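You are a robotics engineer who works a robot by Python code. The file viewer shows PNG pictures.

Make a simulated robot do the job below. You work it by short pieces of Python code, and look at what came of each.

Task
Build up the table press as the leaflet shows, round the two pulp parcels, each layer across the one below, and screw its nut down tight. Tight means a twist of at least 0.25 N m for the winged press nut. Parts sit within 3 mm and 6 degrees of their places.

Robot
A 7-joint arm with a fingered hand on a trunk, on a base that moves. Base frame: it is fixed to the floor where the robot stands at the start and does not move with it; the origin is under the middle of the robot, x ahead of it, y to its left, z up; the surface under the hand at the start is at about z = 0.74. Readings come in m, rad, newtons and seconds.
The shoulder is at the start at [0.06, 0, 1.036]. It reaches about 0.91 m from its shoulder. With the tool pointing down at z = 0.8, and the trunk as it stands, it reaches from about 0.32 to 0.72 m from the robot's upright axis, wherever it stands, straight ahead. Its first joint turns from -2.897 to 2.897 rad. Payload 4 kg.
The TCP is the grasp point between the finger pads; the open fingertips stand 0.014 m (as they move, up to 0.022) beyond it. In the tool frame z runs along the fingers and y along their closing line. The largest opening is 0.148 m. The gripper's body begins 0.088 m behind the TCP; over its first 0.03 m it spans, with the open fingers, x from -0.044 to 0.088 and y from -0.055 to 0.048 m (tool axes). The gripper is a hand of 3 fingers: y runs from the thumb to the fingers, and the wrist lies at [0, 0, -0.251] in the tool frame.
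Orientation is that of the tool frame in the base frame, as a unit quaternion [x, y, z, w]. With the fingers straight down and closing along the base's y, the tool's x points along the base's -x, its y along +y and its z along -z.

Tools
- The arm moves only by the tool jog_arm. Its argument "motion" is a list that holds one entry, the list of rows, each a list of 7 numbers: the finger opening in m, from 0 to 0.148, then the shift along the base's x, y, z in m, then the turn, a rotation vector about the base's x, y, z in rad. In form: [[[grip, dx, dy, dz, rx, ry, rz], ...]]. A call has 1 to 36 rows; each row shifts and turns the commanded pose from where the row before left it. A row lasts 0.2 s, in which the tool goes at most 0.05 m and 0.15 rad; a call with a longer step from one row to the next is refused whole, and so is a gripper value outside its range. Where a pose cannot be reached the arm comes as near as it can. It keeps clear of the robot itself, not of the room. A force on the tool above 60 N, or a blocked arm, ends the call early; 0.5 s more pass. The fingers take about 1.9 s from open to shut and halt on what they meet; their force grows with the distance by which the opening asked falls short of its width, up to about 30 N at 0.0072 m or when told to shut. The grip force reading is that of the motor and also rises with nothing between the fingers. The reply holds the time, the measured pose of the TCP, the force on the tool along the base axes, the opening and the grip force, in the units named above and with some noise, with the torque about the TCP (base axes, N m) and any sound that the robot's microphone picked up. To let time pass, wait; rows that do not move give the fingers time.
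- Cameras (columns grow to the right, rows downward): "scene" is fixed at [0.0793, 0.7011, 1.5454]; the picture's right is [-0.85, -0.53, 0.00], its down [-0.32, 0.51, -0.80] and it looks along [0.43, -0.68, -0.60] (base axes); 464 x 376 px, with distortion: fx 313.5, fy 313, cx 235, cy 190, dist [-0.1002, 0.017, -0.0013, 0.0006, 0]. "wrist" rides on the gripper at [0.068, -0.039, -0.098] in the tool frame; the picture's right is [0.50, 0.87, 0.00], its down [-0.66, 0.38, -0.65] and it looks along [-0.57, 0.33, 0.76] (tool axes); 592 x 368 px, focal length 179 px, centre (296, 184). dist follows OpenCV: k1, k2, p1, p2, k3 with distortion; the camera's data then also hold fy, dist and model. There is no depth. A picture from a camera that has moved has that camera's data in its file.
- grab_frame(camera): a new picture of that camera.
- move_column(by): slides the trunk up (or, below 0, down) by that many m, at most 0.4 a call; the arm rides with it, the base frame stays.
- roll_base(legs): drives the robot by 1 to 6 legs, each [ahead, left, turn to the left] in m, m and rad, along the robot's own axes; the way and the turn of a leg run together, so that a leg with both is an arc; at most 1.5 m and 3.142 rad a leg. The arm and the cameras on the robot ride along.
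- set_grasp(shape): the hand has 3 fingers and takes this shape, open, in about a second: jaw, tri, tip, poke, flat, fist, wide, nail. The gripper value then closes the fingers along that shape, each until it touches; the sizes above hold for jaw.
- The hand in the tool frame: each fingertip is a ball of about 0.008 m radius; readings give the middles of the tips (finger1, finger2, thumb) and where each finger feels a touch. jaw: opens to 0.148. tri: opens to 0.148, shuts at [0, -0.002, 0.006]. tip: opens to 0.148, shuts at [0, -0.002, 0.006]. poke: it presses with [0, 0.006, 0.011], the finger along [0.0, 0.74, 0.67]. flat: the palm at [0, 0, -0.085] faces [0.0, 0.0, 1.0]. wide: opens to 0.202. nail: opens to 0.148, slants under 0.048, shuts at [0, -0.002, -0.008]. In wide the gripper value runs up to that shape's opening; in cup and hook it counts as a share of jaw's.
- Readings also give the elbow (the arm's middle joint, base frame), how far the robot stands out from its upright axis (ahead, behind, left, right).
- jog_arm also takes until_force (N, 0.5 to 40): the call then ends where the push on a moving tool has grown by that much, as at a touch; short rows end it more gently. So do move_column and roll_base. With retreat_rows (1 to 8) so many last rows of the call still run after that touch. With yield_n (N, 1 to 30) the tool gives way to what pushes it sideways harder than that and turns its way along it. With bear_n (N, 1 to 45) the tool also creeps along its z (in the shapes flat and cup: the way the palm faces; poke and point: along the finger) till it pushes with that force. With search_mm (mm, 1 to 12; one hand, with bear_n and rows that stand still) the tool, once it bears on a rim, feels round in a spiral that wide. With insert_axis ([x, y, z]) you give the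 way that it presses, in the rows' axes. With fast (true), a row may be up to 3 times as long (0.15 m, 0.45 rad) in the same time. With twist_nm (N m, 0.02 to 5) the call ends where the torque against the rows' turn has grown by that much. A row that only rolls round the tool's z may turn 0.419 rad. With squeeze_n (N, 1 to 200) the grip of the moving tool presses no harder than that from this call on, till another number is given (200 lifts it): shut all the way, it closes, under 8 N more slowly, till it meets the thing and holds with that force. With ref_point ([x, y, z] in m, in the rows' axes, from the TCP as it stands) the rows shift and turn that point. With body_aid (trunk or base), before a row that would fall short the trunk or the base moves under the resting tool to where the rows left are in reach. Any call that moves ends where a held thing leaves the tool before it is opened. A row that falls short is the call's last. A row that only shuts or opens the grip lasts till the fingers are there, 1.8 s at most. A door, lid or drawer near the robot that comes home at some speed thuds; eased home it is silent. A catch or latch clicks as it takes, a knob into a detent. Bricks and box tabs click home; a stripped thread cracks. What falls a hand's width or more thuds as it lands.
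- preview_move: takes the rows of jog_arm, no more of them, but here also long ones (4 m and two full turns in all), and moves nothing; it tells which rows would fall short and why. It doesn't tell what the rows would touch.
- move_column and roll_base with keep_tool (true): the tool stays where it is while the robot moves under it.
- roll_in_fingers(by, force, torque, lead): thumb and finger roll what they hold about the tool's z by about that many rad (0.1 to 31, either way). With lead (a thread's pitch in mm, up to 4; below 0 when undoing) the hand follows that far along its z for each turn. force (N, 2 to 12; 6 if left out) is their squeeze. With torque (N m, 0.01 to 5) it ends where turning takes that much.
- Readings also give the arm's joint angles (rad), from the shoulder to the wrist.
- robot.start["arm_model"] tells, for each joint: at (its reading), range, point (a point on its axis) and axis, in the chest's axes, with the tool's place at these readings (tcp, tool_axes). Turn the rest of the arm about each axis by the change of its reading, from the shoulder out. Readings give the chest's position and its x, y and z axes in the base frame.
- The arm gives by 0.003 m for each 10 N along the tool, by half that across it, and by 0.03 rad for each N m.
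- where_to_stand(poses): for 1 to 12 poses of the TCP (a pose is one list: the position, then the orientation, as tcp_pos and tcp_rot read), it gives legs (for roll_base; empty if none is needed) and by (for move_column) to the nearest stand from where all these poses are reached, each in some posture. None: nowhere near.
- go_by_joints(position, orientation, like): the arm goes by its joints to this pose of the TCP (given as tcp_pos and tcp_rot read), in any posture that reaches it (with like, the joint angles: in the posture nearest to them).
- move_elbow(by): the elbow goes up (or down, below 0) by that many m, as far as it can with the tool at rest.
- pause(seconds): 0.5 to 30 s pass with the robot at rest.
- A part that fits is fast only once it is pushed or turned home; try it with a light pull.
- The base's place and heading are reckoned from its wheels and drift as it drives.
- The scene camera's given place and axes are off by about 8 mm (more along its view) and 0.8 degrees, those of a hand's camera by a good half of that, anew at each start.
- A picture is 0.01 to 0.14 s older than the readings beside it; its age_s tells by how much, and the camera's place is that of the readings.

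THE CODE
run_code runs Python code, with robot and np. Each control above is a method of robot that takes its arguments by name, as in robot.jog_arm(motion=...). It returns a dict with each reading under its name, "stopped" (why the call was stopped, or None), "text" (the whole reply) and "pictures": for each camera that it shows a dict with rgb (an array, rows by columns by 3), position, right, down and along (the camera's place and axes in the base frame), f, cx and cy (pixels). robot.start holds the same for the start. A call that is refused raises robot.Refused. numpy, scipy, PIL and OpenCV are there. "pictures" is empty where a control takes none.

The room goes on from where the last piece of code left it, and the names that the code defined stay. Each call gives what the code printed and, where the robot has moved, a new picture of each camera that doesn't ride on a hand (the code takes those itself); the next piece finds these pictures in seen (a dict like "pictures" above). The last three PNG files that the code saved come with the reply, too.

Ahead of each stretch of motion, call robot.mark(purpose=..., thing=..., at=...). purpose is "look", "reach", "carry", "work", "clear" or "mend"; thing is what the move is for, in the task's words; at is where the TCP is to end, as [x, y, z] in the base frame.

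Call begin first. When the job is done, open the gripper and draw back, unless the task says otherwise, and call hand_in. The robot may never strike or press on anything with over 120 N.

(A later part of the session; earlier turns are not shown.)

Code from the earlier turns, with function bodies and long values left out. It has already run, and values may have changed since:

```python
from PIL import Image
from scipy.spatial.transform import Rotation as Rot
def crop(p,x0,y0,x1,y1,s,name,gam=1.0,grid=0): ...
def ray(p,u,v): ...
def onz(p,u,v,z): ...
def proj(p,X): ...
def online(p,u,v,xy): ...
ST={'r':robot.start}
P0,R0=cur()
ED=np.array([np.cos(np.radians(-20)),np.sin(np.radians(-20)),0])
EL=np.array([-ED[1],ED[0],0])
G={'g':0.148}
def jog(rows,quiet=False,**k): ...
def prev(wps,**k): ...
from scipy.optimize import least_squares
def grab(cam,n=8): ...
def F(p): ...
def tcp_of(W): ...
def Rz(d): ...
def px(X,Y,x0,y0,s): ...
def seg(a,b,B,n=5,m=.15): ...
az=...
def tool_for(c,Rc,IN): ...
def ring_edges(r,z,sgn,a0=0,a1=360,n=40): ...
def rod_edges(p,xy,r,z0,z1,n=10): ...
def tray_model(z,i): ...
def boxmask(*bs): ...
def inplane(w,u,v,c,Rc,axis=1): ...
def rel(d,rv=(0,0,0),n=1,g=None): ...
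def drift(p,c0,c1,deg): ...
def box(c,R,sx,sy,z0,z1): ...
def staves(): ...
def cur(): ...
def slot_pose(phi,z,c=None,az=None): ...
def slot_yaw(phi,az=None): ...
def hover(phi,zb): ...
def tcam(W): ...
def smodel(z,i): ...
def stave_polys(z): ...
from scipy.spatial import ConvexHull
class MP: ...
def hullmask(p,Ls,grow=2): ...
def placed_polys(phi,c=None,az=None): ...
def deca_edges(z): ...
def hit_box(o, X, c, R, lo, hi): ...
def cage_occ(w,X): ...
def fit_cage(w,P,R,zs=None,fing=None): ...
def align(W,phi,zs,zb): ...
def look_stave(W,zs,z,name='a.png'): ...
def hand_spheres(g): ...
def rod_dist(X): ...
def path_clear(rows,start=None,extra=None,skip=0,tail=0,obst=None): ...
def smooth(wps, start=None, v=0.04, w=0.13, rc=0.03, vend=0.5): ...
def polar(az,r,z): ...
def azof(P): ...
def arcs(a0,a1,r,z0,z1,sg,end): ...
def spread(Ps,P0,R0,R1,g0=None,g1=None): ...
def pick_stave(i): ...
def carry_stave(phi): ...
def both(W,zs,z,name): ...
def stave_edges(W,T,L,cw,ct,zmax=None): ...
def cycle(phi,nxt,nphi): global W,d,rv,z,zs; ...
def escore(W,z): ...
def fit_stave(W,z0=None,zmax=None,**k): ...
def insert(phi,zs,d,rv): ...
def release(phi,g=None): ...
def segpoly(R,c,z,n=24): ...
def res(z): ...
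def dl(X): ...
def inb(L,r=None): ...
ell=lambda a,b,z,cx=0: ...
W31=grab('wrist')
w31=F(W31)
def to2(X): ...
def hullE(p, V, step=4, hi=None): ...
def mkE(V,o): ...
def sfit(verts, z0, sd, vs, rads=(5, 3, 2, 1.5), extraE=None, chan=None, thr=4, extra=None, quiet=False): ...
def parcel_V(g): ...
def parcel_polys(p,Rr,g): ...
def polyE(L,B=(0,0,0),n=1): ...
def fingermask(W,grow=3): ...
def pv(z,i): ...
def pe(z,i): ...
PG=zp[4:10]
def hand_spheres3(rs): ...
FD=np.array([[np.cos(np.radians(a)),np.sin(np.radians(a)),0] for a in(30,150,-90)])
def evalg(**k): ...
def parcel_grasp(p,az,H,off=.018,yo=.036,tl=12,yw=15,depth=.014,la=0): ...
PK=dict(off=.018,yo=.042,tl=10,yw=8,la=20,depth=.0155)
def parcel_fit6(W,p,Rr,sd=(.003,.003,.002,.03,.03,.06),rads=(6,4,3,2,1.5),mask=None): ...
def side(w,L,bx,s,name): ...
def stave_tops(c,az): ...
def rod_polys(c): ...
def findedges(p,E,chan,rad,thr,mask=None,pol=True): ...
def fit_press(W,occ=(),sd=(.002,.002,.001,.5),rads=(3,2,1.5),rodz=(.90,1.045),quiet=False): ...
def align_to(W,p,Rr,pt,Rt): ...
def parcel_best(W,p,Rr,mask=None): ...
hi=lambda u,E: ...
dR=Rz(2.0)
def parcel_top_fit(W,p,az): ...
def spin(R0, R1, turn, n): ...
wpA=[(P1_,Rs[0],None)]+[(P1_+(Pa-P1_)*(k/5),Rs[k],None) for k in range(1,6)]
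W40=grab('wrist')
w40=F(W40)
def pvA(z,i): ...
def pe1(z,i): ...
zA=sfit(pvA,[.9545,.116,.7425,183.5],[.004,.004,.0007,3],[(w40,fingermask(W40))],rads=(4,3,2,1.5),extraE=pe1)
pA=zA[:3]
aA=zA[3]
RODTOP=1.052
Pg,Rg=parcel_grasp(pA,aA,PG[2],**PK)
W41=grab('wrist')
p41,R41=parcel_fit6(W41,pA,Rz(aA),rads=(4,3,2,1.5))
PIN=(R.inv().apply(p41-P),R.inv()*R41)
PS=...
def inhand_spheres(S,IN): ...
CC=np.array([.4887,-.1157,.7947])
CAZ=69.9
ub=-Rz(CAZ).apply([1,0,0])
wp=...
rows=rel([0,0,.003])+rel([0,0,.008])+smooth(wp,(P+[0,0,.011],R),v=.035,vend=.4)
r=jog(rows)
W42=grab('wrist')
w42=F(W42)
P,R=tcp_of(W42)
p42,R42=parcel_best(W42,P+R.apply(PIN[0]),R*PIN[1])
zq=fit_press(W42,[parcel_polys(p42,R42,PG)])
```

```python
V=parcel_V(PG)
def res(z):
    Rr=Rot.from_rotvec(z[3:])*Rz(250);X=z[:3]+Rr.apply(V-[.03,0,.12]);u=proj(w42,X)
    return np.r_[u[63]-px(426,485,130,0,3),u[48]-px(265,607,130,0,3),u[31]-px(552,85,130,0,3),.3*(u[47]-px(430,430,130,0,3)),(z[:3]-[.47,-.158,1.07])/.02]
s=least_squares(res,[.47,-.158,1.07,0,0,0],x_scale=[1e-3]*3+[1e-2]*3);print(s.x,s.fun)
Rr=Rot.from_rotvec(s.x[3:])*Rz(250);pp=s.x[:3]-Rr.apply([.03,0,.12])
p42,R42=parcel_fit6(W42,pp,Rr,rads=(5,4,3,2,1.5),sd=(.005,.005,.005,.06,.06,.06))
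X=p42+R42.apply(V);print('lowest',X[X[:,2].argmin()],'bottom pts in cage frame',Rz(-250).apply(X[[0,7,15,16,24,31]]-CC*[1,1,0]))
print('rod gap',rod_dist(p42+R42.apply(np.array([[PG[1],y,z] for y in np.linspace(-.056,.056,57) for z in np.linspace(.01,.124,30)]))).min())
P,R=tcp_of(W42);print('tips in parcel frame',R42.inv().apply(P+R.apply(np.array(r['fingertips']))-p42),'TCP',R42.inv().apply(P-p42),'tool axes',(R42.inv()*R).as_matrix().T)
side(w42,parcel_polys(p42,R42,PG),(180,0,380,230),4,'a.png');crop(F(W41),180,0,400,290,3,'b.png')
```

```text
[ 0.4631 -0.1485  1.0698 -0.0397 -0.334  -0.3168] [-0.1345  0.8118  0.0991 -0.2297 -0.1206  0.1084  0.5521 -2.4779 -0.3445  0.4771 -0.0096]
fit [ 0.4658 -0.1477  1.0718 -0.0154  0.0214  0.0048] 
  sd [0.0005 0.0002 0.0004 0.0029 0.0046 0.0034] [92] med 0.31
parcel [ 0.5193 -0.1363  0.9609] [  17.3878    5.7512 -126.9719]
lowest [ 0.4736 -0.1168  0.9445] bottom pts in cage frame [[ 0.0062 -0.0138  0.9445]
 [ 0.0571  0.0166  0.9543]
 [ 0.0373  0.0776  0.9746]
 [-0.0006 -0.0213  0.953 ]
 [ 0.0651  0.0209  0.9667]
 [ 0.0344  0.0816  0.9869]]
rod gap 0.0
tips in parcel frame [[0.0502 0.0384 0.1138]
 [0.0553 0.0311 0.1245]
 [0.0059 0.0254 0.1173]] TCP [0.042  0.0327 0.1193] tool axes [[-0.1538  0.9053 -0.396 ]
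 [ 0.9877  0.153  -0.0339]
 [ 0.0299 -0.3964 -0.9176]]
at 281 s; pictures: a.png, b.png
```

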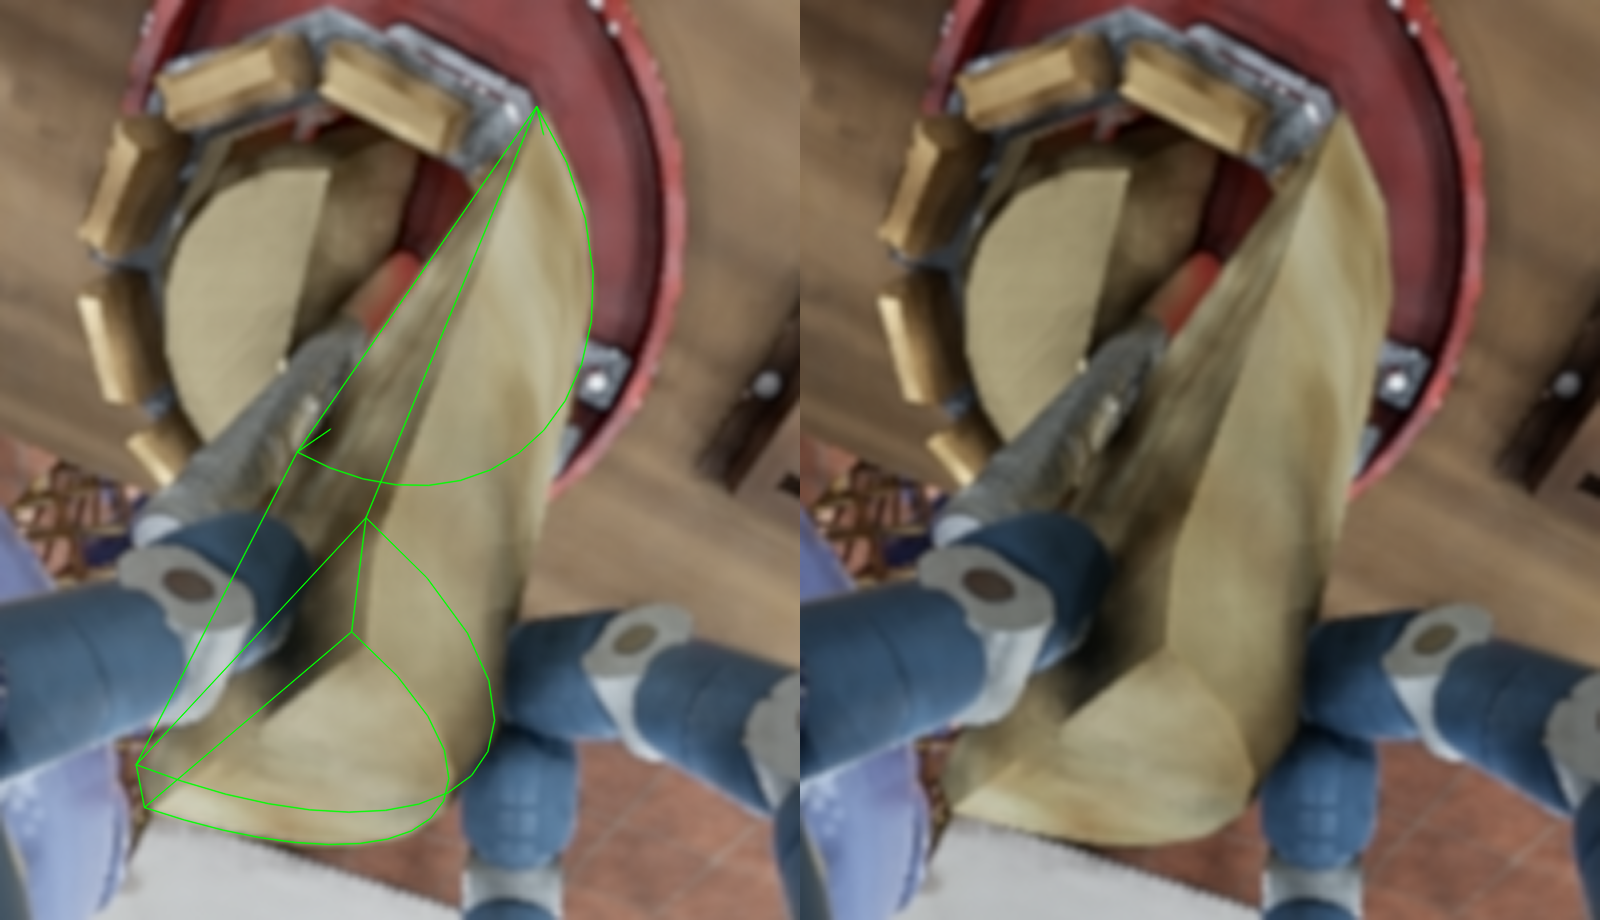

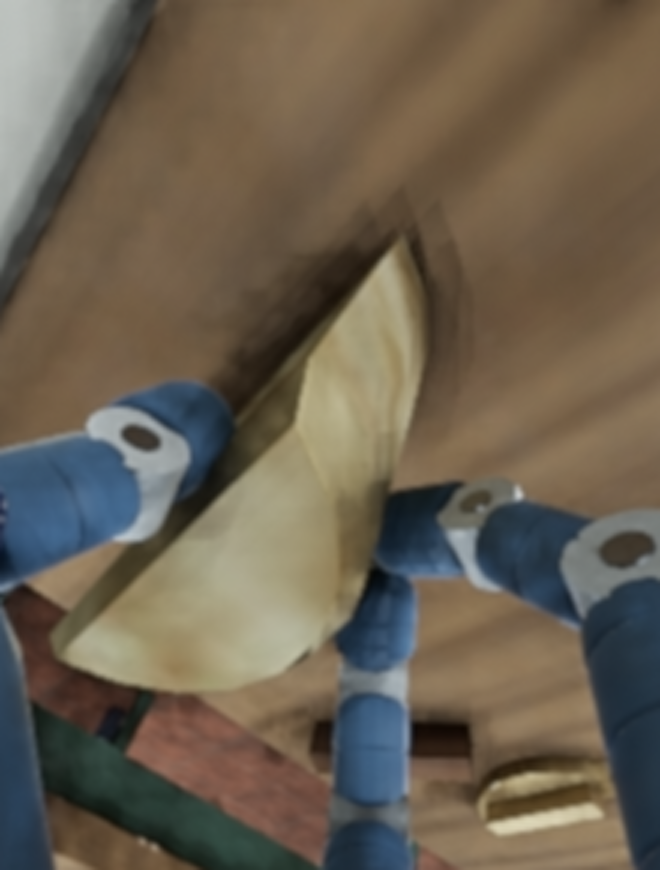

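```python
CC=np.array([.4880,-.1150,.7945]);CAZ=69.8
PSURF=np.vstack([V,np.vstack([V[16:32]+[0,0,h] for h in np.arange(.004,.115,.004)]),[[PG[1],y,z] for y in np.linspace(-.056,.056,29) for z in np.linspace(.01,.124,12)],(V[:16]+V[16:32])/2])
def parcel_clear(p,Rr,c=None,az=None):
    c=CC if c is None else c;az=CAZ if az is None else az
    X=p+Rr.apply(PSURF);Y=Rz(-az).apply(X-c*[1,1,0]);N=np.array([Rz(18+36*k).apply([1,0,0]) for k in range(10)]);ap=(Y@N.T).max(1)
    lim=np.where(Y[:,2]>.942,1,np.where((Y[:,2]<.910)&(Y[:,2]>.886),.0607,.0645))
    return round(float((lim-ap).min()),4),round(float(np.where(Y[:,2]<RODTOP,np.linalg.norm(Y[:,:2],axis=1)-.0075,1).min()),4)
def tilted(th,yc,zc,xo,c,az):
    Rr=Rz(az+180)*Rot.from_euler('x',th,degrees=True);return c*[1,1,0]+Rz(az+180).apply([PG[1]+xo,yc,zc])-Rr.apply(V[31]),Rr
for a in((17,.061,.992,.003),(17,.061,.945,.002),(17,.061,.930,.002),(12,.060,.925,.002),(6,.059,.922,.002),(0,.0575,.92,.002)): print(a,parcel_clear(*tilted(*a,CC,CAZ)))
pt,Rt=tilted(17,.061,.992,.004,zq[:3],zq[3]);d,rv=align_to(W42,p42,R42,pt,Rt);print(d,rv)
P,R=tcp_of(W42);PIN=(R.inv().apply(p42-P),R.inv()*R42)
robot.mark(purpose="mend",thing="pulp parcel",at=(P+d).tolist())
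rows=rel(d*.2+ub*.002+[0,0,.001],rv*.15)+rel(d*.8-ub*.002-[0,0,.001],rv*.85,n=5)
print(path_clear(rows,(P,R),inhand_spheres(np.c_[PSURF,np.zeros(len(PSURF))],PIN)).round(4))
r=jog(rows,until_force=8);print(r['fingertips'])
W43=grab('wrist');w43=F(W43);P,R=tcp_of(W43)
p43,R43=parcel_fit6(W43,P+R.apply(PIN[0]),R*PIN[1],rads=(8,6,5,4,3,2,1.5),sd=(.003,.003,.003,.08,.08,.05))
zq=fit_press(W43,[parcel_polys(p43,R43,PG)]);print(parcel_clear(p43,R43,zq[:3],zq[3]),Rz(-zq[3]-180).apply(p43+R43.apply(V[[0,16,31]])-zq[:3]*[1,1,0]))
side(w43,parcel_polys(p43,R43,PG)+stave_tops(zq[:3],zq[3]),(180,0,380,230),4,'a.png')
```

```text
(17, 0.061, 0.992, 0.003) (0.919, 0.0039)
(17, 0.061, 0.945, 0.002) (0.0022, 0.0029)
(17, 0.061, 0.93, 0.002) (0.0022, 0.0029)
(12, 0.06, 0.925, 0.002) (0.0028, 0.0029)
(6, 0.059, 0.922, 0.002) (0.0043, 0.0029)
(0, 0.0575, 0.92, 0.002) (0.0049, 0.0029)
[-0.0063  0.018   0.0094] [-0.0851  0.0543  0.2892]
[0.0011 0.0024 0.0031 0.0038 0.0041 0.0045 0.0048 0.0048 0.0049 0.0049 0.0047 0.0044]
t 283.1 P [ 0.4764 -0.1583  1.0872] F [0.0, -2.2, -3.7] M [-0.29, 0.04, -0.01] gap 0.0446 gf 30.0 stop None
    touch: [[0.0049, 0.0049, 0.0095], [-0.0038, 0.0073, 0.0016], [-0.0008, -0.033, 0.0049]]
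    joints allow a turn about the tool's z of: [3.316, -3.665]
[[0.0061, 0.0092, 0.003], [-0.0055, 0.0127, -0.0037], [-0.0002, -0.0367, 0.0037]]
fit [ 0.4577 -0.1342  1.0796 -0.0644 -0.045   0.0851] 
  sd [0.0006 0.0004 0.0005 0.0034 0.0059 0.0089] [83] med 0.56
parcel [ 0.5048 -0.1215  0.9659] [  20.4824   -2.589  -105.6004]
fit [ 0.4881 -0.1156  0.7957 69.7664] 
  sd [0.0002 0.0001 0.0004 0.1028] n [83] med 0.24
(0.9218, -0.0016) [[ 0.0179 -0.0283  0.9489]
 [ 0.0132 -0.0383  0.9562]
 [ 0.0028  0.0678  0.9959]]
at 283 s; pictures: scene, a.png
```

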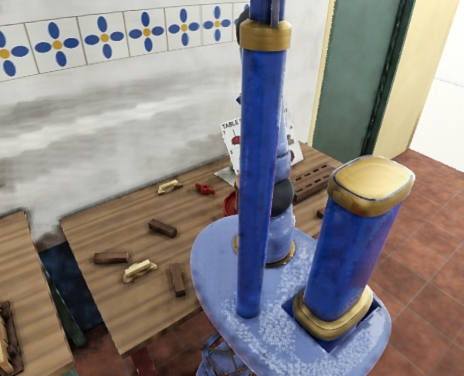

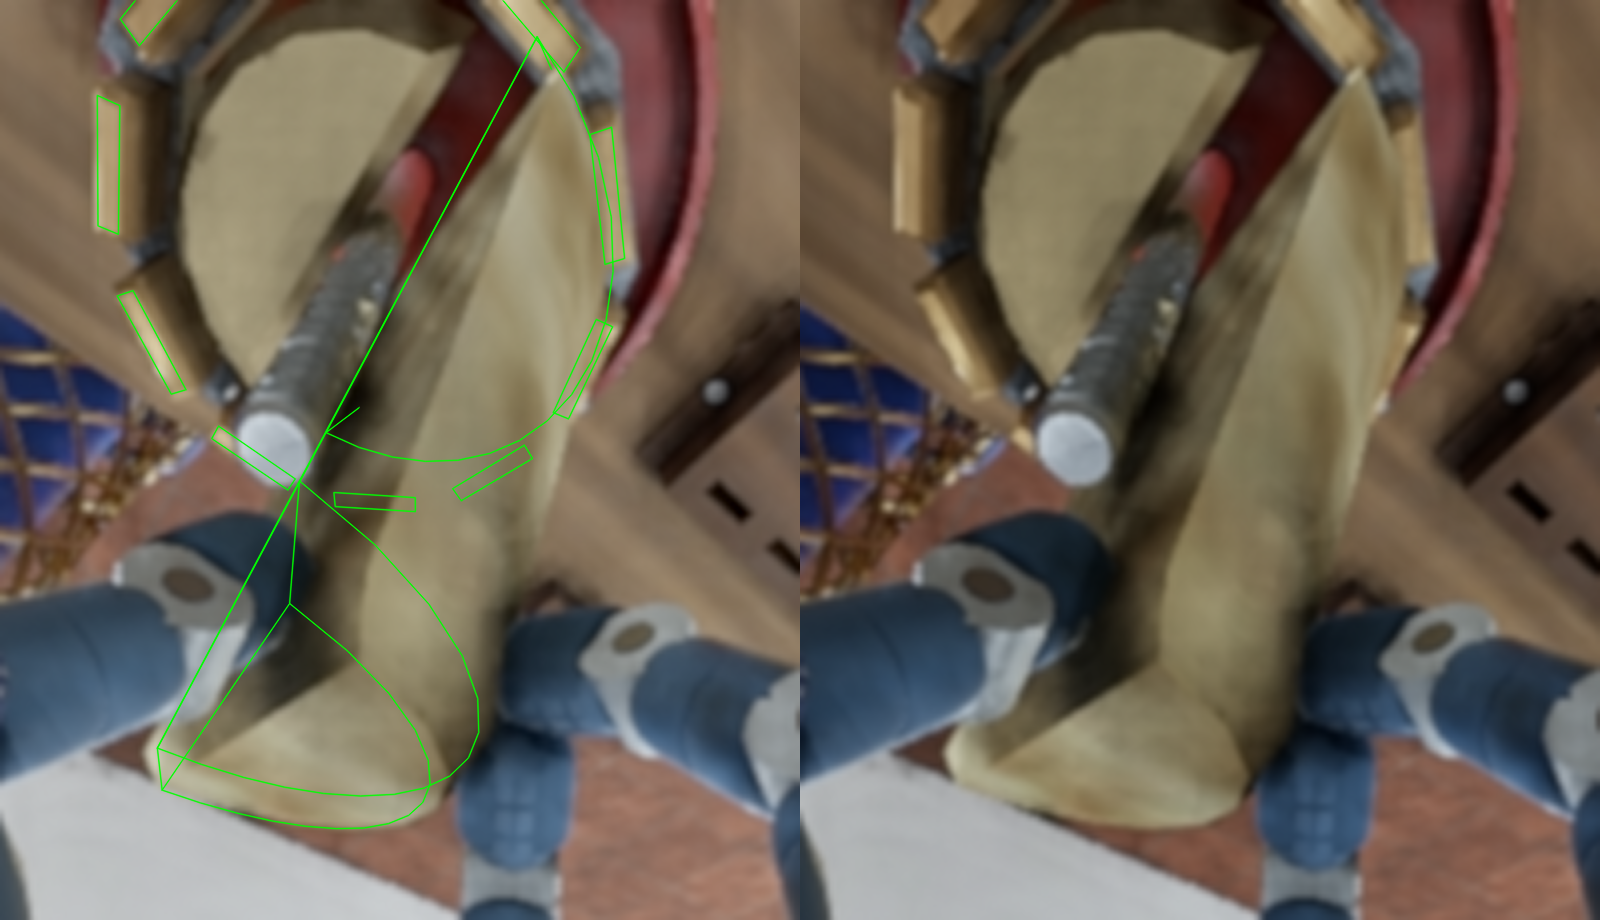

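```python
def dpoly(q,uv):
    d=q[1:]-q[:-1];t=np.clip(((uv-q[:-1])*d).sum(1)/(d*d).sum(1),0,1);return np.linalg.norm(q[:-1]+t[:,None]*d-uv,axis=1).min()
def dline(a,b,uv): t=(b-a)/np.linalg.norm(b-a);return t[0]*(uv[1]-a[1])-t[1]*(uv[0]-a[0])
def dhull(u,uv): e=ConvexHull(u).equations;return (e[:,:2]@uv+e[:,2]).max()
c4=lambda X,Y:np.array(px(X,Y,180,0,4))
def res(z):
    Rr=Rot.from_rotvec(z[3:])*Rz(250);X=z[:3]+Rr.apply(V-[.03,0,.12]);u=proj(w43,X)
    o=[*(u[63]-c4(360,665)),*(u[31]-c4(557,70)),*(.3*(u[47]-c4(366,575))),dline(u[63],u[48],c4(200,762)),dline(u[31],u[16],c4(410,265)),dline(u[31],u[47],c4(440,350))]
    o+=[dpoly(u[48:],c4(*a)) for a in((420,720),(445,785),(380,825))]+[dhull(u,c4(*a)) for a in((598,190),(606,300),(582,420),(535,560),(147,752),(270,815),(480,760))]
    return np.r_[o,(z[:3]-[.46,-.135,1.08])/.03]
Rr=R*PIN[1];s=least_squares(res,[*(P+R.apply(PIN[0])+Rr.apply([.03,0,.12])),*(Rr*Rz(-250)).as_rotvec()],x_scale=[1e-3]*3+[1e-2]*3);print(s.x,s.fun.round(1))
R43=Rot.from_rotvec(s.x[3:])*Rz(250);p43=s.x[:3]-R43.apply([.03,0,.12]);print(R43.as_euler('xyz',degrees=True))
print(parcel_clear(p43,R43,zq[:3],zq[3]),Rz(-zq[3]-180).apply(p43+R43.apply(V[[0,16,31]])-zq[:3]*[1,1,0]))
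print('tips in parcel frame',R43.inv().apply(P+R.apply(np.array(r['fingertips']))-p43))
print('rod top',online(w43,*c4(275,448),zq[:2]))
side(w43,parcel_polys(p43,R43,PG),(180,0,380,230),4,'a.png')
```

```text
[ 0.4516 -0.1365  1.076  -0.0901 -0.369  -0.0246] [-1.  -0.2 -0.8 -0.   0.3 -1.5 -0.8  0.4  1.9  0.7  0.9  0.2 -1.   0.5  2.1 -0.5  0.6 -0.3 -0.1 -0.3 -0.  -0.1]
[  21.6156    2.585  -110.9335]
(0.9189, -0.0013) [[ 0.0099 -0.0296  0.9467]
 [ 0.005  -0.0392  0.9543]
 [ 0.0081  0.0665  0.9962]]
tips in parcel frame [[0.0482 0.0409 0.1144]
 [0.053  0.0346 0.1258]
 [0.0041 0.0271 0.1173]]
rod top [ 0.4882 -0.1151  1.0499]
at 283 s; pictures: a.png
```

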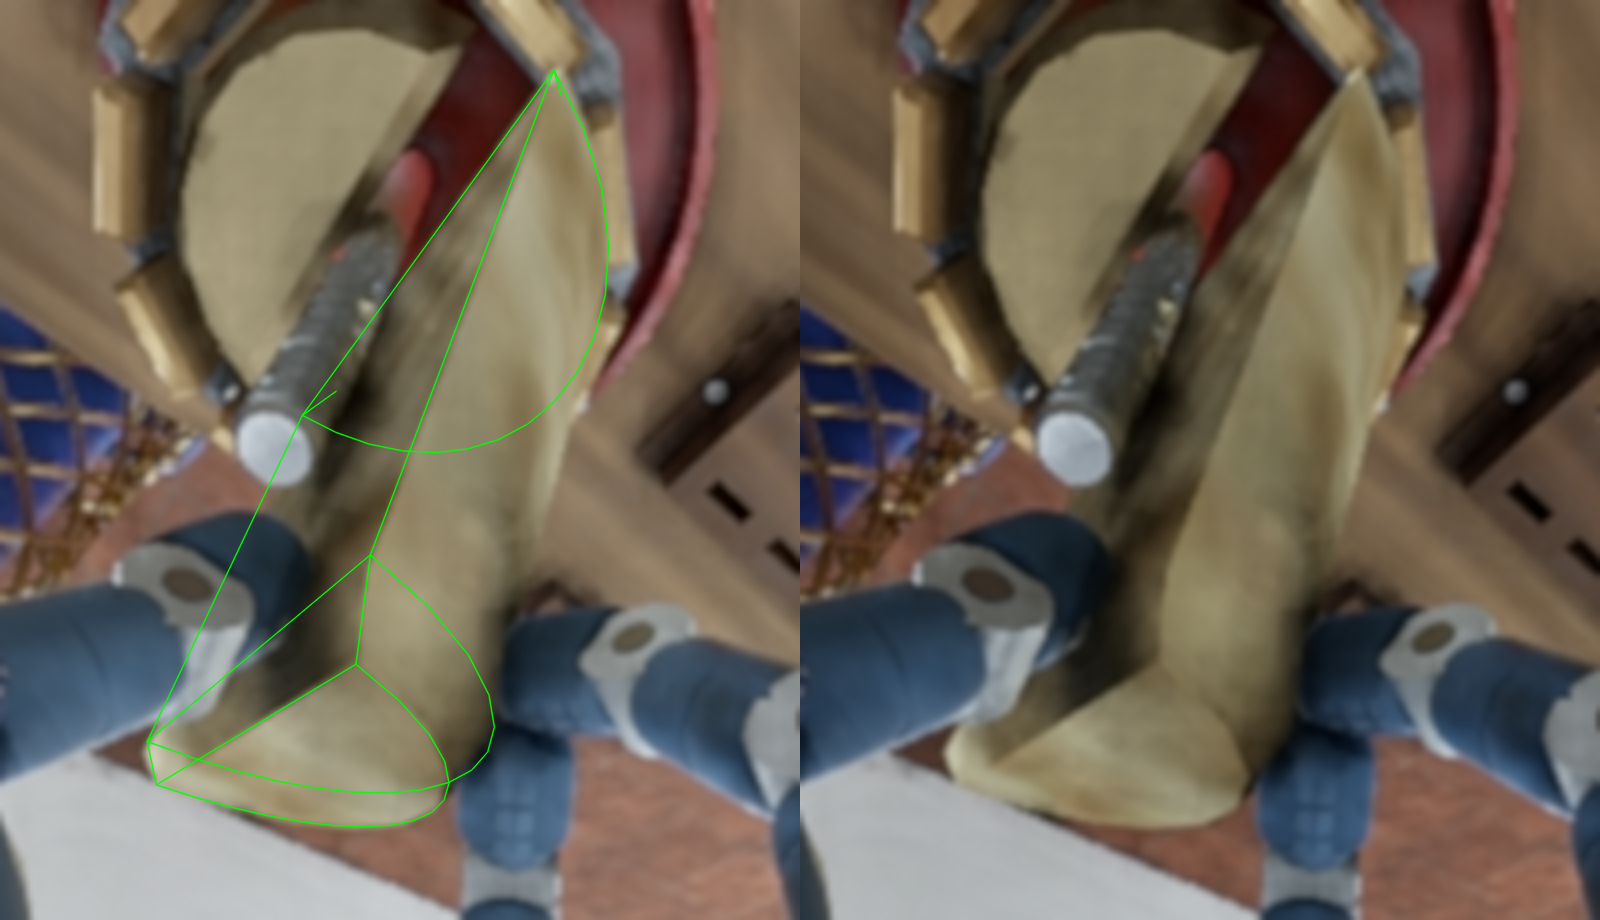

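```python
RODTOP=1.0505
for a in((21.6,.0625,.96,.002),(21.6,.0625,.945,.002),(21.6,.0625,.936,.002),(16,.062,.930,.002),(10,.061,.926,.002)): print(a,parcel_clear(*tilted(*a,CC,CAZ)))
P,R=tcp_of(W43);PIN=(R.inv().apply(p43-P),R.inv()*R43)
pt,Rt=tilted(20,.0615,.990,.002,zq[:3],zq[3]);d,rv=align_to(W43,p43,R43,pt,Rt);print(d,rv)
robot.mark(purpose="mend",thing="pulp parcel",at=(P+d-[0,0,.03]).tolist())
r=jog(rel(d,rv,n=2)+rel([0,0,-.03],n=6),until_force=6);print(r['fingertips'])
def parcel_fit7(W,p,Rr,sd=(.002,.002,.002,.06,.06,.04),rads=(4,3,2,1.5)):
    w=F(W);pv=lambda z,i:[z[:3]+(Rot.from_rotvec(z[3:])*Rr).apply(V-[.03,.03,.12])]
    def pe(z,i):
        X=pv(z,i)[0];return np.vstack([polyE(X[54:]),seg(X[48],X[63],[0,0,0],14),seg(X[31],X[47],[0,0,0],14,.05),seg(X[47],X[63],[0,0,0],4)])
    fm=fingermask(W)
    def m(u,E):
        ok=fm(u,E)&~hit_box(w['position'],E[:,:3],CC,Rz(0),[-.009,-.009,0],[.009,.009,.258])
        for f in range(16,360,36):
            q,a=slot_pose(f,.791);ok&=~hit_box(w['position'],E[:,:3],q,Rz(a),[-.005,-.018,0],[.005,.018,.151])
        return ok
    z=sfit(pv,[*(p+Rr.apply([.03,.03,.12])),0,0,0],sd,[(w,m)],rads=rads,extraE=pe);Rn=Rot.from_rotvec(z[3:])*Rr;pn=z[:3]-Rn.apply([.03,.03,.12])
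    print('parcel',pn,Rn.as_euler('xyz',degrees=True));return pn,Rn
def pcheck():
    global W44,p44,R44,zq
    W44=grab('wrist');w=F(W44);P,R=tcp_of(W44);p44,R44=parcel_fit7(W44,P+R.apply(PIN[0]),R*PIN[1])
    zq=fit_press(W44,[parcel_polys(p44,R44,PG)]);print(parcel_clear(p44,R44,zq[:3],zq[3]),Rz(-zq[3]-180).apply(p44+R44.apply(V[[0,16,31]])-zq[:3]*[1,1,0]))
    side(w,parcel_polys(p44,R44,PG)+stave_tops(zq[:3],zq[3]),(180,0,380,230),4,'a.png')
pcheck()
```

```text
(21.6, 0.0625, 0.96, 0.002) (0.0036, 0.003)
(21.6, 0.0625, 0.945, 0.002) (0.0007, 0.003)
(21.6, 0.0625, 0.936, 0.002) (0.0007, 0.003)
(16, 0.062, 0.93, 0.002) (0.0015, 0.0029)
(10, 0.061, 0.926, 0.002) (0.0025, 0.0029)
[-0.0014  0.0018 -0.003 ] [-0.0323  0.0423  0.0128]
t 285.1 P [ 0.4748 -0.1567  1.0662] F [0.9, -0.7, -4.7] M [-0.18, -0.03, 0.01] gap 0.0445 gf 30.5 stop stopped in row 8: the force on the tool changed by as much as was asked; the commanded pose now lies on the row's line, as far along as the tool got
    touch: [[0.007, 0.004, 0.0092], [-0.0056, 0.0066, 0.0025], [0.0, -0.0328, 0.0053]]
    joints allow a turn about the tool's z of: [3.316, -3.84]
    stopped in row 8: the force on the tool changed by as much as was asked; the commanded pose now lies on the row's line, as far along as the tool got
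[[0.0061, 0.0092, 0.003], [-0.0059, 0.0115, -0.0032], [-0.0002, -0.0367, 0.0037]]
fit [ 0.477  -0.1425  1.0651  0.02   -0.0196 -0.0227] 
  sd [0.0004 0.0002 0.0002 0.002  0.0043 0.005 ] [81] med 0.27
parcel [ 0.5026 -0.1157  0.9433] [  20.472     2.0197 -111.6098]
fit [ 0.4889 -0.1144  0.7945 69.7615] 
  sd [0.0001 0.0001 0.0003 0.0707] n [79] med 0.22
(0.0161, -0.0026) [[ 0.0082 -0.0344  0.9252]
 [ 0.0031 -0.0438  0.9329]
 [ 0.0071  0.0627  0.9727]]
at 285 s; pictures: scene, a.png
```

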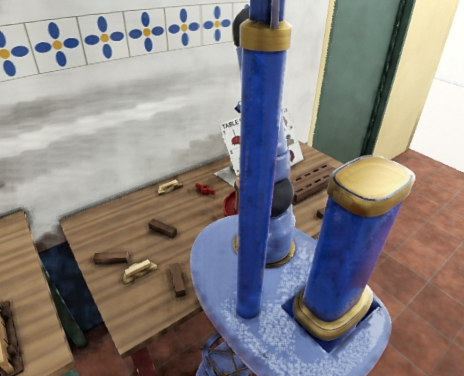

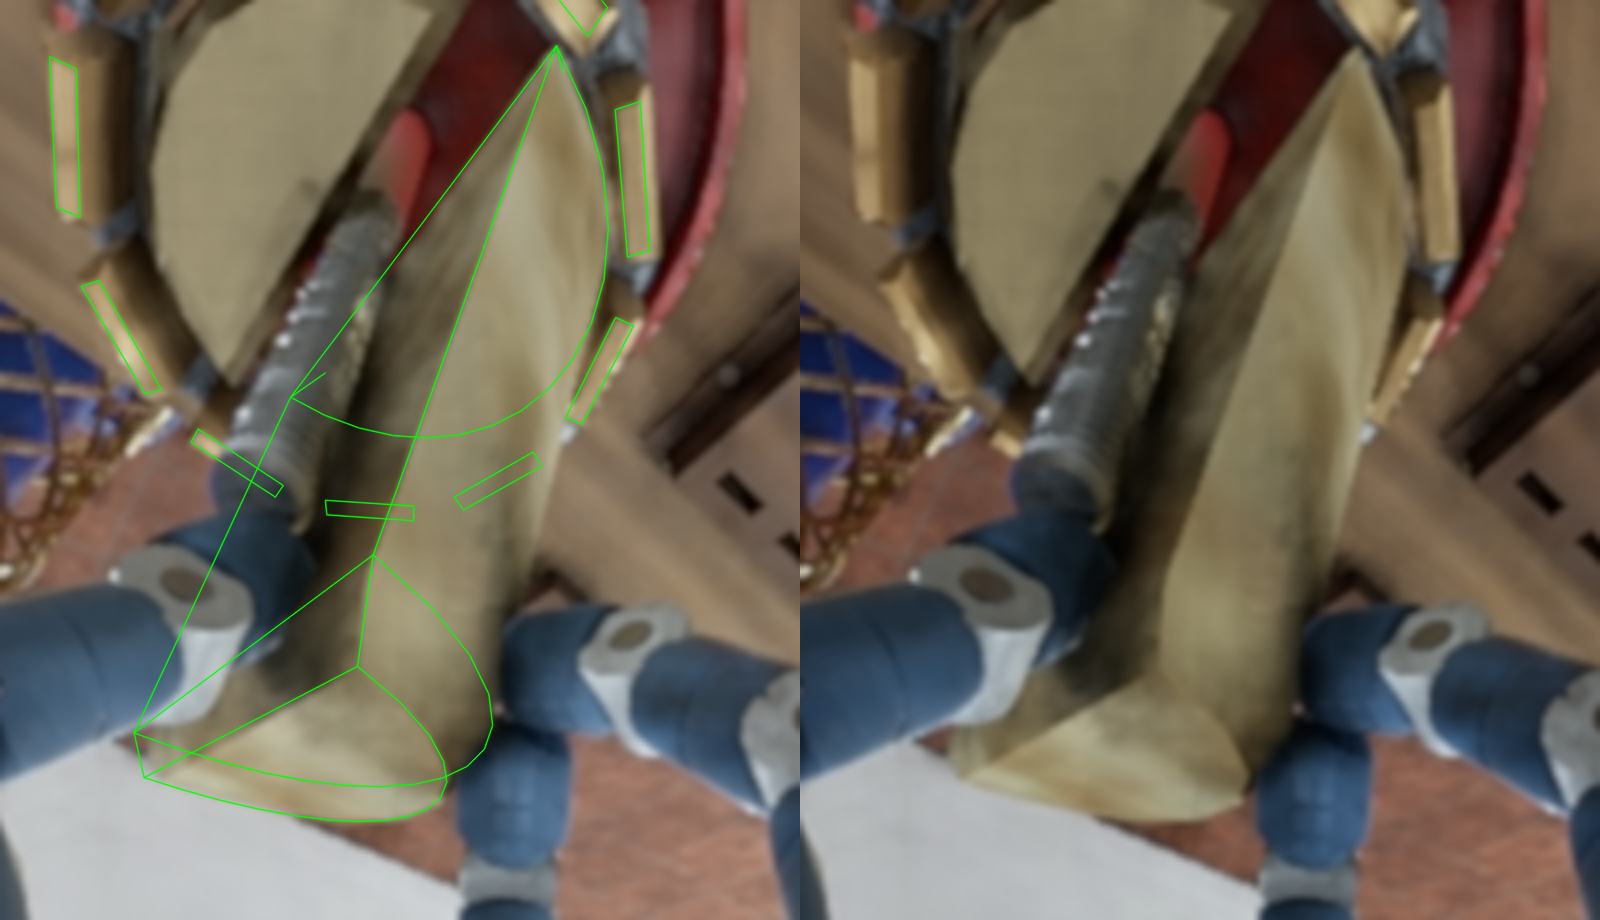

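```python
P,R=tcp_of(W44);print('thumb',P+R.apply(r['fingertips'][2])-CC*[1,1,0]);PIN=(R.inv().apply(p44-P),R.inv()*R44)
P,R=cur();Q=.665*ED+.255*EL
wp=[(P+ub*.002+[0,0,.02],None,None),(P+ub*.008+[0,0,.042],None,None),(polar(290,.105,1.112),None,None),(polar(340,.155,1.112),None,None),(polar(15,.215,1.09),None,None),(Q+[0,0,1.0],None,None),(Q+[0,0,.905],None,None)]
rows=smooth(wp,(P,R),v=.028,vend=.4)
print(path_clear(rows,(P,R),inhand_spheres(PS,PIN)).round(3))
def low_clear(rows):
    Pp=P.copy();o=[]
    for row in rows:
        Pp=Pp+row[1:4];X=Pp+R.apply(PIN[0]+PIN[1].apply(PSURF));k=np.linalg.norm(X[:,:2]-CC[:2],axis=1)<.095;o.append(X[k,2].min() if k.any() else 9)
    return np.round(o,3)
print(low_clear(rows));prev(wp)
robot.mark(purpose="mend",thing="pulp parcel",at=(Q+[0,0,.862]).tolist())
r=jog(rows);print(r['fingertips'])
W45=grab('wrist');w45=F(W45);P,R=tcp_of(W45)
p45,R45=parcel_fit7(W45,P+R.apply(PIN[0]),R*PIN[1],rads=(6,4,3,2,1.5));print((p45+R45.apply(V))[:,2].min())
side(w45,parcel_polys(p45,R45,PG),(180,0,380,230),4,'a.png')
```

```text
thumb [-0.0051 -0.0032  1.0609]
[-0.002 -0.002  0.001  0.004  0.009  0.013  0.018  0.023  0.028  0.033  0.025  0.019  0.02   0.025  0.034  0.045  0.057  0.068  0.074  0.081  0.088
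  0.095  0.102  0.11   0.119  0.129  0.138  0.148  0.154  0.161  0.166  0.172  0.179  0.185  0.19   0.194  0.198  0.202  0.202  0.202  0.202  0.202
  0.202  0.202  0.202  0.202]
[0.938 0.964 0.969 0.97  0.971 0.971 0.971 0.971 1.005 1.052 9.    9.    9.    9.    9.    9.    9.    9.    9.    9.    9.    9.    9.   ]
every row is in reach
fingertips at the last pose, as now bent (base frame): [[0.715, 0.003, 0.901], [0.704, 0.002, 0.909], [0.718, 0.049, 0.899]]
t 290.2 P [0.7105 0.0141 0.904 ] F [-0.3, -0.6, -4.1] M [-0.05, -0.04, 0.0] gap 0.0442 gf 29.9 stop None
    touch: [[0.0057, 0.003, 0.0109], [-0.0063, 0.0063, 0.0034], [-0.0008, -0.0331, 0.0051]]
    joints allow a turn about the tool's z of: [2.443, -5.236]
[[0.0071, 0.0082, 0.0039], [-0.0067, 0.0109, -0.0016], [-0.0002, -0.0367, 0.0037]]
fit [ 0.709   0.0239  0.9017  0.0213 -0.08   -0.003 ] 
  sd [0.0003 0.0002 0.0002 0.0017 0.0031 0.0028] [102] med 0.23
parcel [0.744  0.0533 0.7829] [  24.1722    4.8479 -111.5514]
0.7611526709059204
at 290 s; pictures: scene, a.png
```

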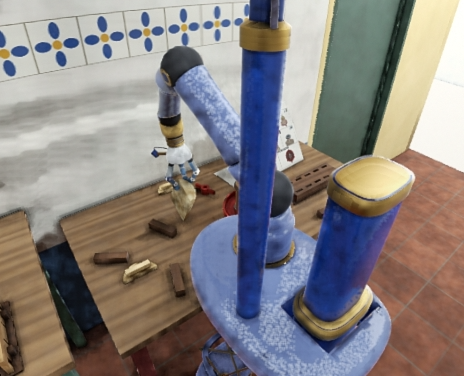

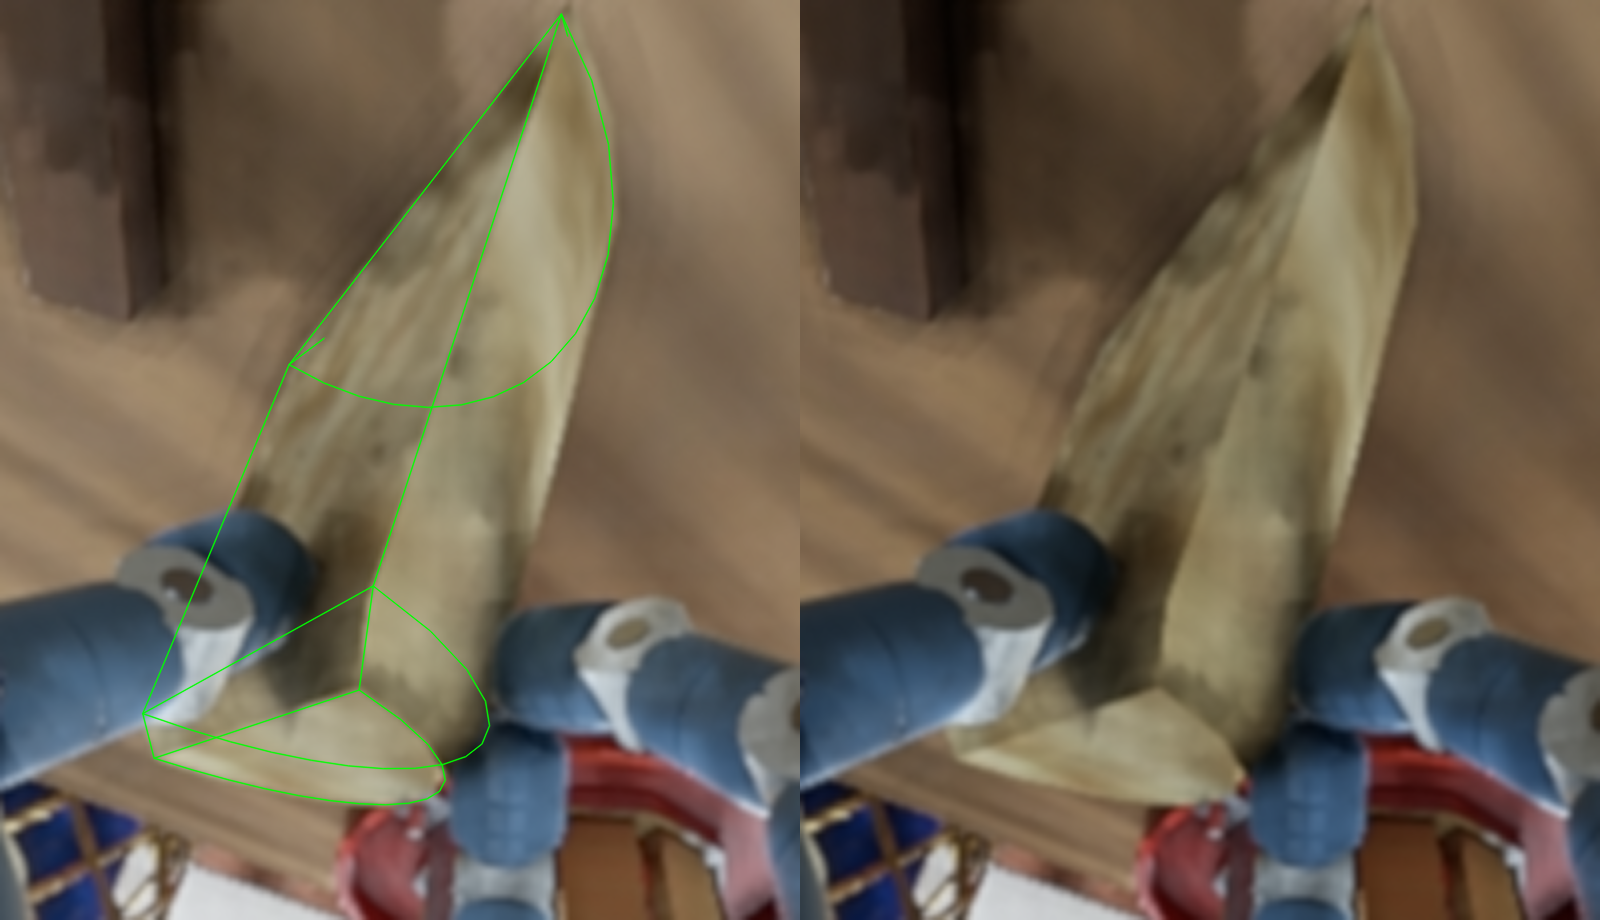

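```python
import inspect
print(cur()); print(G)
```

```text
(array([0.7113, 0.0134, 0.9046]), Rotation.from_matrix(array([[ 0.9697, -0.1849, -0.1598],
                            [-0.189 , -0.9819, -0.0102],
                            [-0.155 ,  0.0401, -0.9871]])))
{'g': 0.0}
at 290 s; pictures: none, as the robot has not moved
```

```python
print(PG,PIN[0],PIN[1].as_euler('xyz',degrees=True)); print(V.round(4)[[0,15,16,31,32,47,48,63]])
print(ST['r']['text'])
```

```text
[0.0575 0.0084 0.1343 0.0051 0.0052 0.0104] [ 0.0362 -0.0475  0.1167] [-151.3428   -5.8601  100.1694]
[[ 0.0136 -0.0506  0.    ]
 [ 0.0136  0.0506  0.    ]
 [ 0.0084 -0.0569  0.0104]
 [ 0.0084  0.0569  0.0104]
 [ 0.0084 -0.0569  0.1239]
 [ 0.0084  0.0569  0.1239]
 [ 0.0136 -0.0506  0.1343]
 [ 0.0136  0.0506  0.1343]]
clock: 290.2
tcp_pos: [0.7105, 0.0141, 0.904]
tcp_rot: [0.992, -0.094, -0.08, 0.013]
force: [-0.3, -0.6, -4.1]
moment: [-0.05, -0.04, 0.0]
finger_gap: 0.0442
grasp_force: 29.9
shape: jaw
fingertips: [[0.0071, 0.0082, 0.0039], [-0.0067, 0.0109, -0.0016], [-0.0002, -0.0367, 0.0037]]
touch: [[0.0057, 0.003, 0.0109], [-0.0063, 0.0063, 0.0034], [-0.0008, -0.0331, 0.0051]]
joint angles: [-0.367, 0.691, -0.478, 1.787, 0.295, 0.892, 1.168]
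elbow: [0.5482, 0.1615, 1.3614]
joints allow a turn about the tool's z of: [2.443, -5.236]
trunk travel left (down, up): [-0.559, 0.031]
robot x, y, heading: [0.2512, 0.195, -0.35]
stands out: [0.597, 0.32, 0.325, 0.32]
chest position: [0.253, 0.1945, 1.1243]
chest axes: [[0.939, -0.344, -0.0003], [0.344, 0.939, -0.0001], [0.0003, -0.0001, 1.0]]
at 290 s; pictures: none, as the robot has not moved
```

```python
W46=grab('wrist');w=F(W46)
side(w,parcel_polys(p45,R45,PG),(100,0,480,300),3,'a.png')
Image.fromarray(W46['rgb']).resize((1184,736)).save('b.png')
print(p45+R45.apply(V[[0,15,16,31,48,63]]))
```

```text
Traceback (most recent call last):
  File "code90", line 3, in <module>
    Image.fromarray(W46['rgb']).resize((1184,736)).save('b.png')
    ~~~~~~~~~~~~~~~^^^^^^^^^^^^
TypeError: Cannot handle this data type: (1, 1, 3), <f4
at 290 s; pictures: none, as the robot has not moved
```

```python
side(w,parcel_polys(p45,R45,PG),(100,0,480,300),2,'a.png')
Image.fromarray(W46['rgb'].astype(np.uint8)).resize((1184,736)).save('b.png')
print(p45+R45.apply(V[[0,15,16,31,48,63]]))
P,R=tcp_of(W46)
for t in ST['r']['fingertips']+ST['r']['touch']: print(R45.inv().apply(P+R.apply(t)-p45))
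```

```text
[[0.6968 0.0593 0.7612]
 [0.7813 0.0221 0.8024]
 [0.6891 0.0672 0.7685]
 [0.7842 0.0254 0.8149]
 [0.6418 0.0698 0.8832]
 [0.7264 0.0327 0.9245]]
[0.0464 0.0435 0.1141]
[0.0505 0.0358 0.1263]
[0.0038 0.0277 0.1167]
[0.0426 0.0375 0.1088]
[0.0467 0.0324 0.1218]
[0.0076 0.0273 0.116 ]
at 290 s; pictures: a.png, b.png
```

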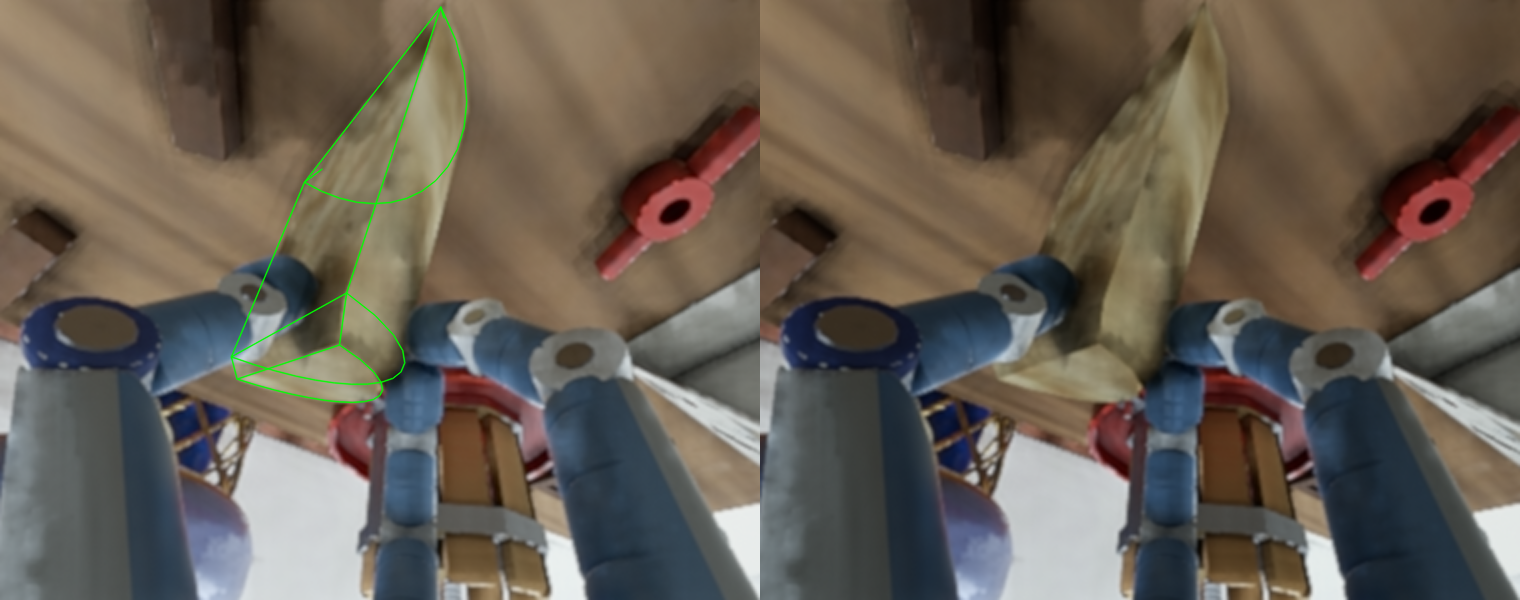

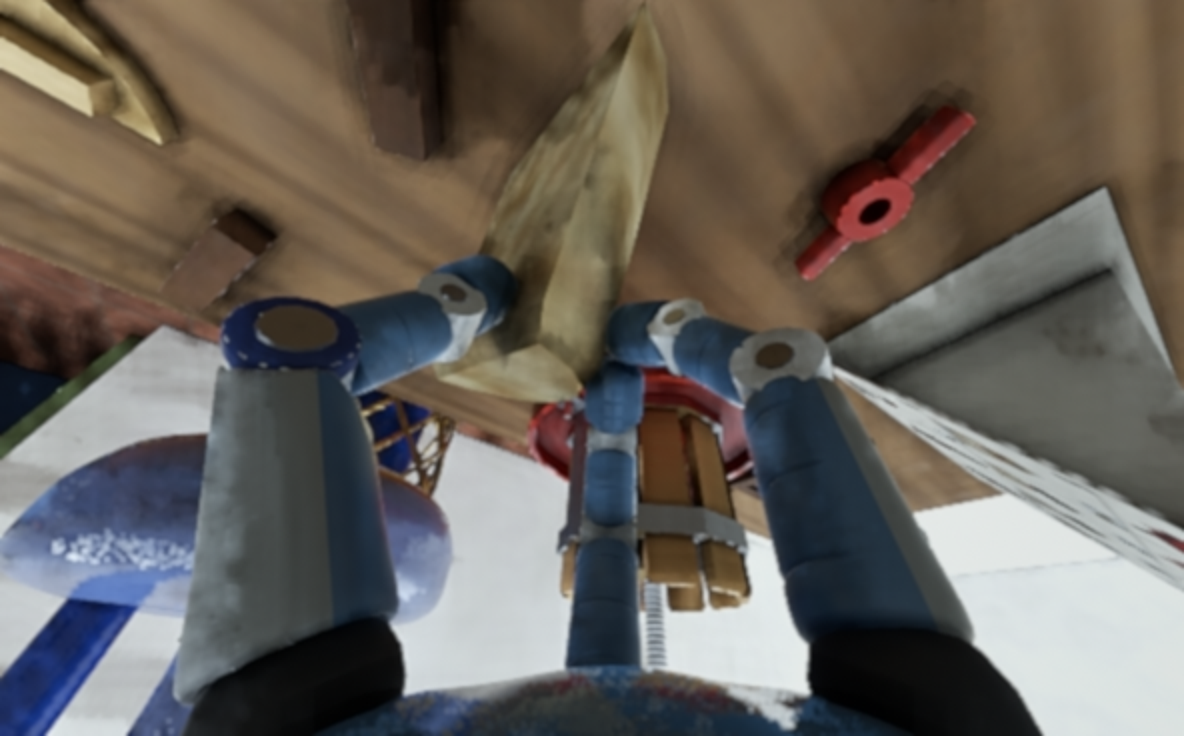

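```python
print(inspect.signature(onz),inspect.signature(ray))
for u in[(187,78),(210,79),(220,72)]:
    print(u,onz(w,u,.7675),onz(w,u,.7425))
P,R=cur();az=-111.6
R0=Rz(az)*Rot.from_euler('x',24.2,degrees=True);dR=R0*R45.inv()
pin=p45+R45.apply([.027,.031,.118])
p0=pin+dR.apply(p45-pin);c0=p0+R0.apply(V[0]);print('corner',c0,'V16',p0+R0.apply(V[16]),'low',(p0+R0.apply(V))[:,2].min())
pu=c0-Rz(az).apply(V[0]);print('upright origin',pu, pu+Rz(az).apply(V[[16,24,31]]))
evalg(off=.023,yo=.026,tl=5,yw=0,la=60,depth=.0145)
print(FD)
```

```text
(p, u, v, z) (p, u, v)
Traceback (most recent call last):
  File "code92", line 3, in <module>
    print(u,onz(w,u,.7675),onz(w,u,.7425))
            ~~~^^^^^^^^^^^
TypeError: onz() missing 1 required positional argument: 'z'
at 290 s; pictures: none, as the robot has not moved
```

```python
for u in[(187,78),(210,79),(220,72)]:
    print(u,onz(w,*u,.7675),onz(w,*u,.7425))
P,R=cur();az=-111.6
R0=Rz(az)*Rot.from_euler('x',24.2,degrees=True);dR=R0*R45.inv()
pin=p45+R45.apply([.027,.031,.118])
p0=pin+dR.apply(p45-pin);c0=p0+R0.apply(V[0]);print('corner',c0,'V16',p0+R0.apply(V[16]),'low',(p0+R0.apply(V))[:,2].min())
pu=c0-Rz(az).apply(V[0]);print('upright origin',pu, pu+Rz(az).apply(V[[16,24,31]]))
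evalg(off=.023,yo=.026,tl=5,yw=0,la=60,depth=.0145)
print(FD)
```

```text
(187, 78) [0.6775 0.1398 0.7675] [0.6644 0.1513 0.7425]
(210, 79) [0.6853 0.1146 0.7675] [0.6731 0.1232 0.7425]
(220, 72) [0.6967 0.1037 0.7675] [0.6858 0.1111 0.7425]
corner [0.6925 0.0482 0.7595] V16 [0.6851 0.0567 0.7664] low 0.7595010091372453
upright origin [0.7445 0.0422 0.7595] [[ 0.6885  0.0553  0.7699]
 [ 0.7285 -0.013   0.7699]
 [ 0.7943  0.0134  0.7699]]
{'off': 0.023, 'yo': 0.026, 'tl': 5, 'yw': 0, 'la': 60, 'depth': 0.0145} r [0.031 0.062 0.024] balls [[0.041, 0.05, -0.022], [0.057, -0.031, -0.017], [0.001, 0.023, -0.018]] drop 0.047 clear [-0.0017 -0.0017]
[[ 0.866  0.5    0.   ]
 [-0.866  0.5    0.   ]
 [ 0.    -1.     0.   ]]
at 290 s; pictures: none, as the robot has not moved
```

```python
P,R=tcp_of(W46)
d=pin+dR.apply(P-pin)-P
robot.mark(purpose='mend',thing='pulp parcel',at=[0.762,-0.008,0.865])
r=jog(rel(d+[0,0,-.009],dR.as_rotvec(),3))
r=jog(rel([0,0,-.016],n=6),until_force=2.5)
W47=grab('wrist');w=F(W47);P2,R2=tcp_of(W47)
IN=(R.inv().apply(p45-P),R.inv()*R45)
p47,R47=parcel_fit7(W47,P2+R2.apply(IN[0]),R2*IN[1],sd=(.002,.002,.002,.03,.03,.03))
print((p47+R47.apply(V))[:,2].min(),p47+R47.apply(V[0]))
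side(w,parcel_polys(p47,R47,PG),(150,0,430,250),2.7,'a.png')
```

```text
t 291.0 P [0.7113 0.0133 0.8969] F [0.9, -0.5, -5.5] M [-0.08, -0.03, 0.02] gap 0.0442 gf 30.5 stop None
    touch: [[0.006, 0.0026, 0.0112], [-0.0066, 0.0051, 0.0038], [-0.0011, -0.0331, 0.005]]
    joints allow a turn about the tool's z of: [2.443, -5.236]
t 292.4 P [0.7108 0.013  0.8897] F [0.4, 0.6, -4.1] M [-0.08, -0.02, -0.02] gap 0.0446 gf 29.9 stop stopped in row 4: the force on the tool changed by as much as was asked; the commanded pose now lies on the row's line, as far along as the tool got
    touch: [[0.0074, 0.003, 0.0112], [-0.0054, 0.0066, 0.0043], [-0.0014, -0.0334, 0.0051]]
    joints allow a turn about the tool's z of: [2.443, -5.236]
    stopped in row 4: the force on the tool changed by as much as was asked; the commanded pose now lies on the row's line, as far along as the tool got
fit [ 0.709   0.0262  0.8871  0.0053 -0.0238 -0.0037] 
  sd [0.0006 0.0002 0.0002 0.0019 0.0056 0.0039] [99] med 0.28
parcel [0.7434 0.0469 0.7664] [  25.3884    0.9308 -111.6011]
0.7444589038188034 [0.696  0.0515 0.7445]
at 292 s; pictures: scene, a.png
```

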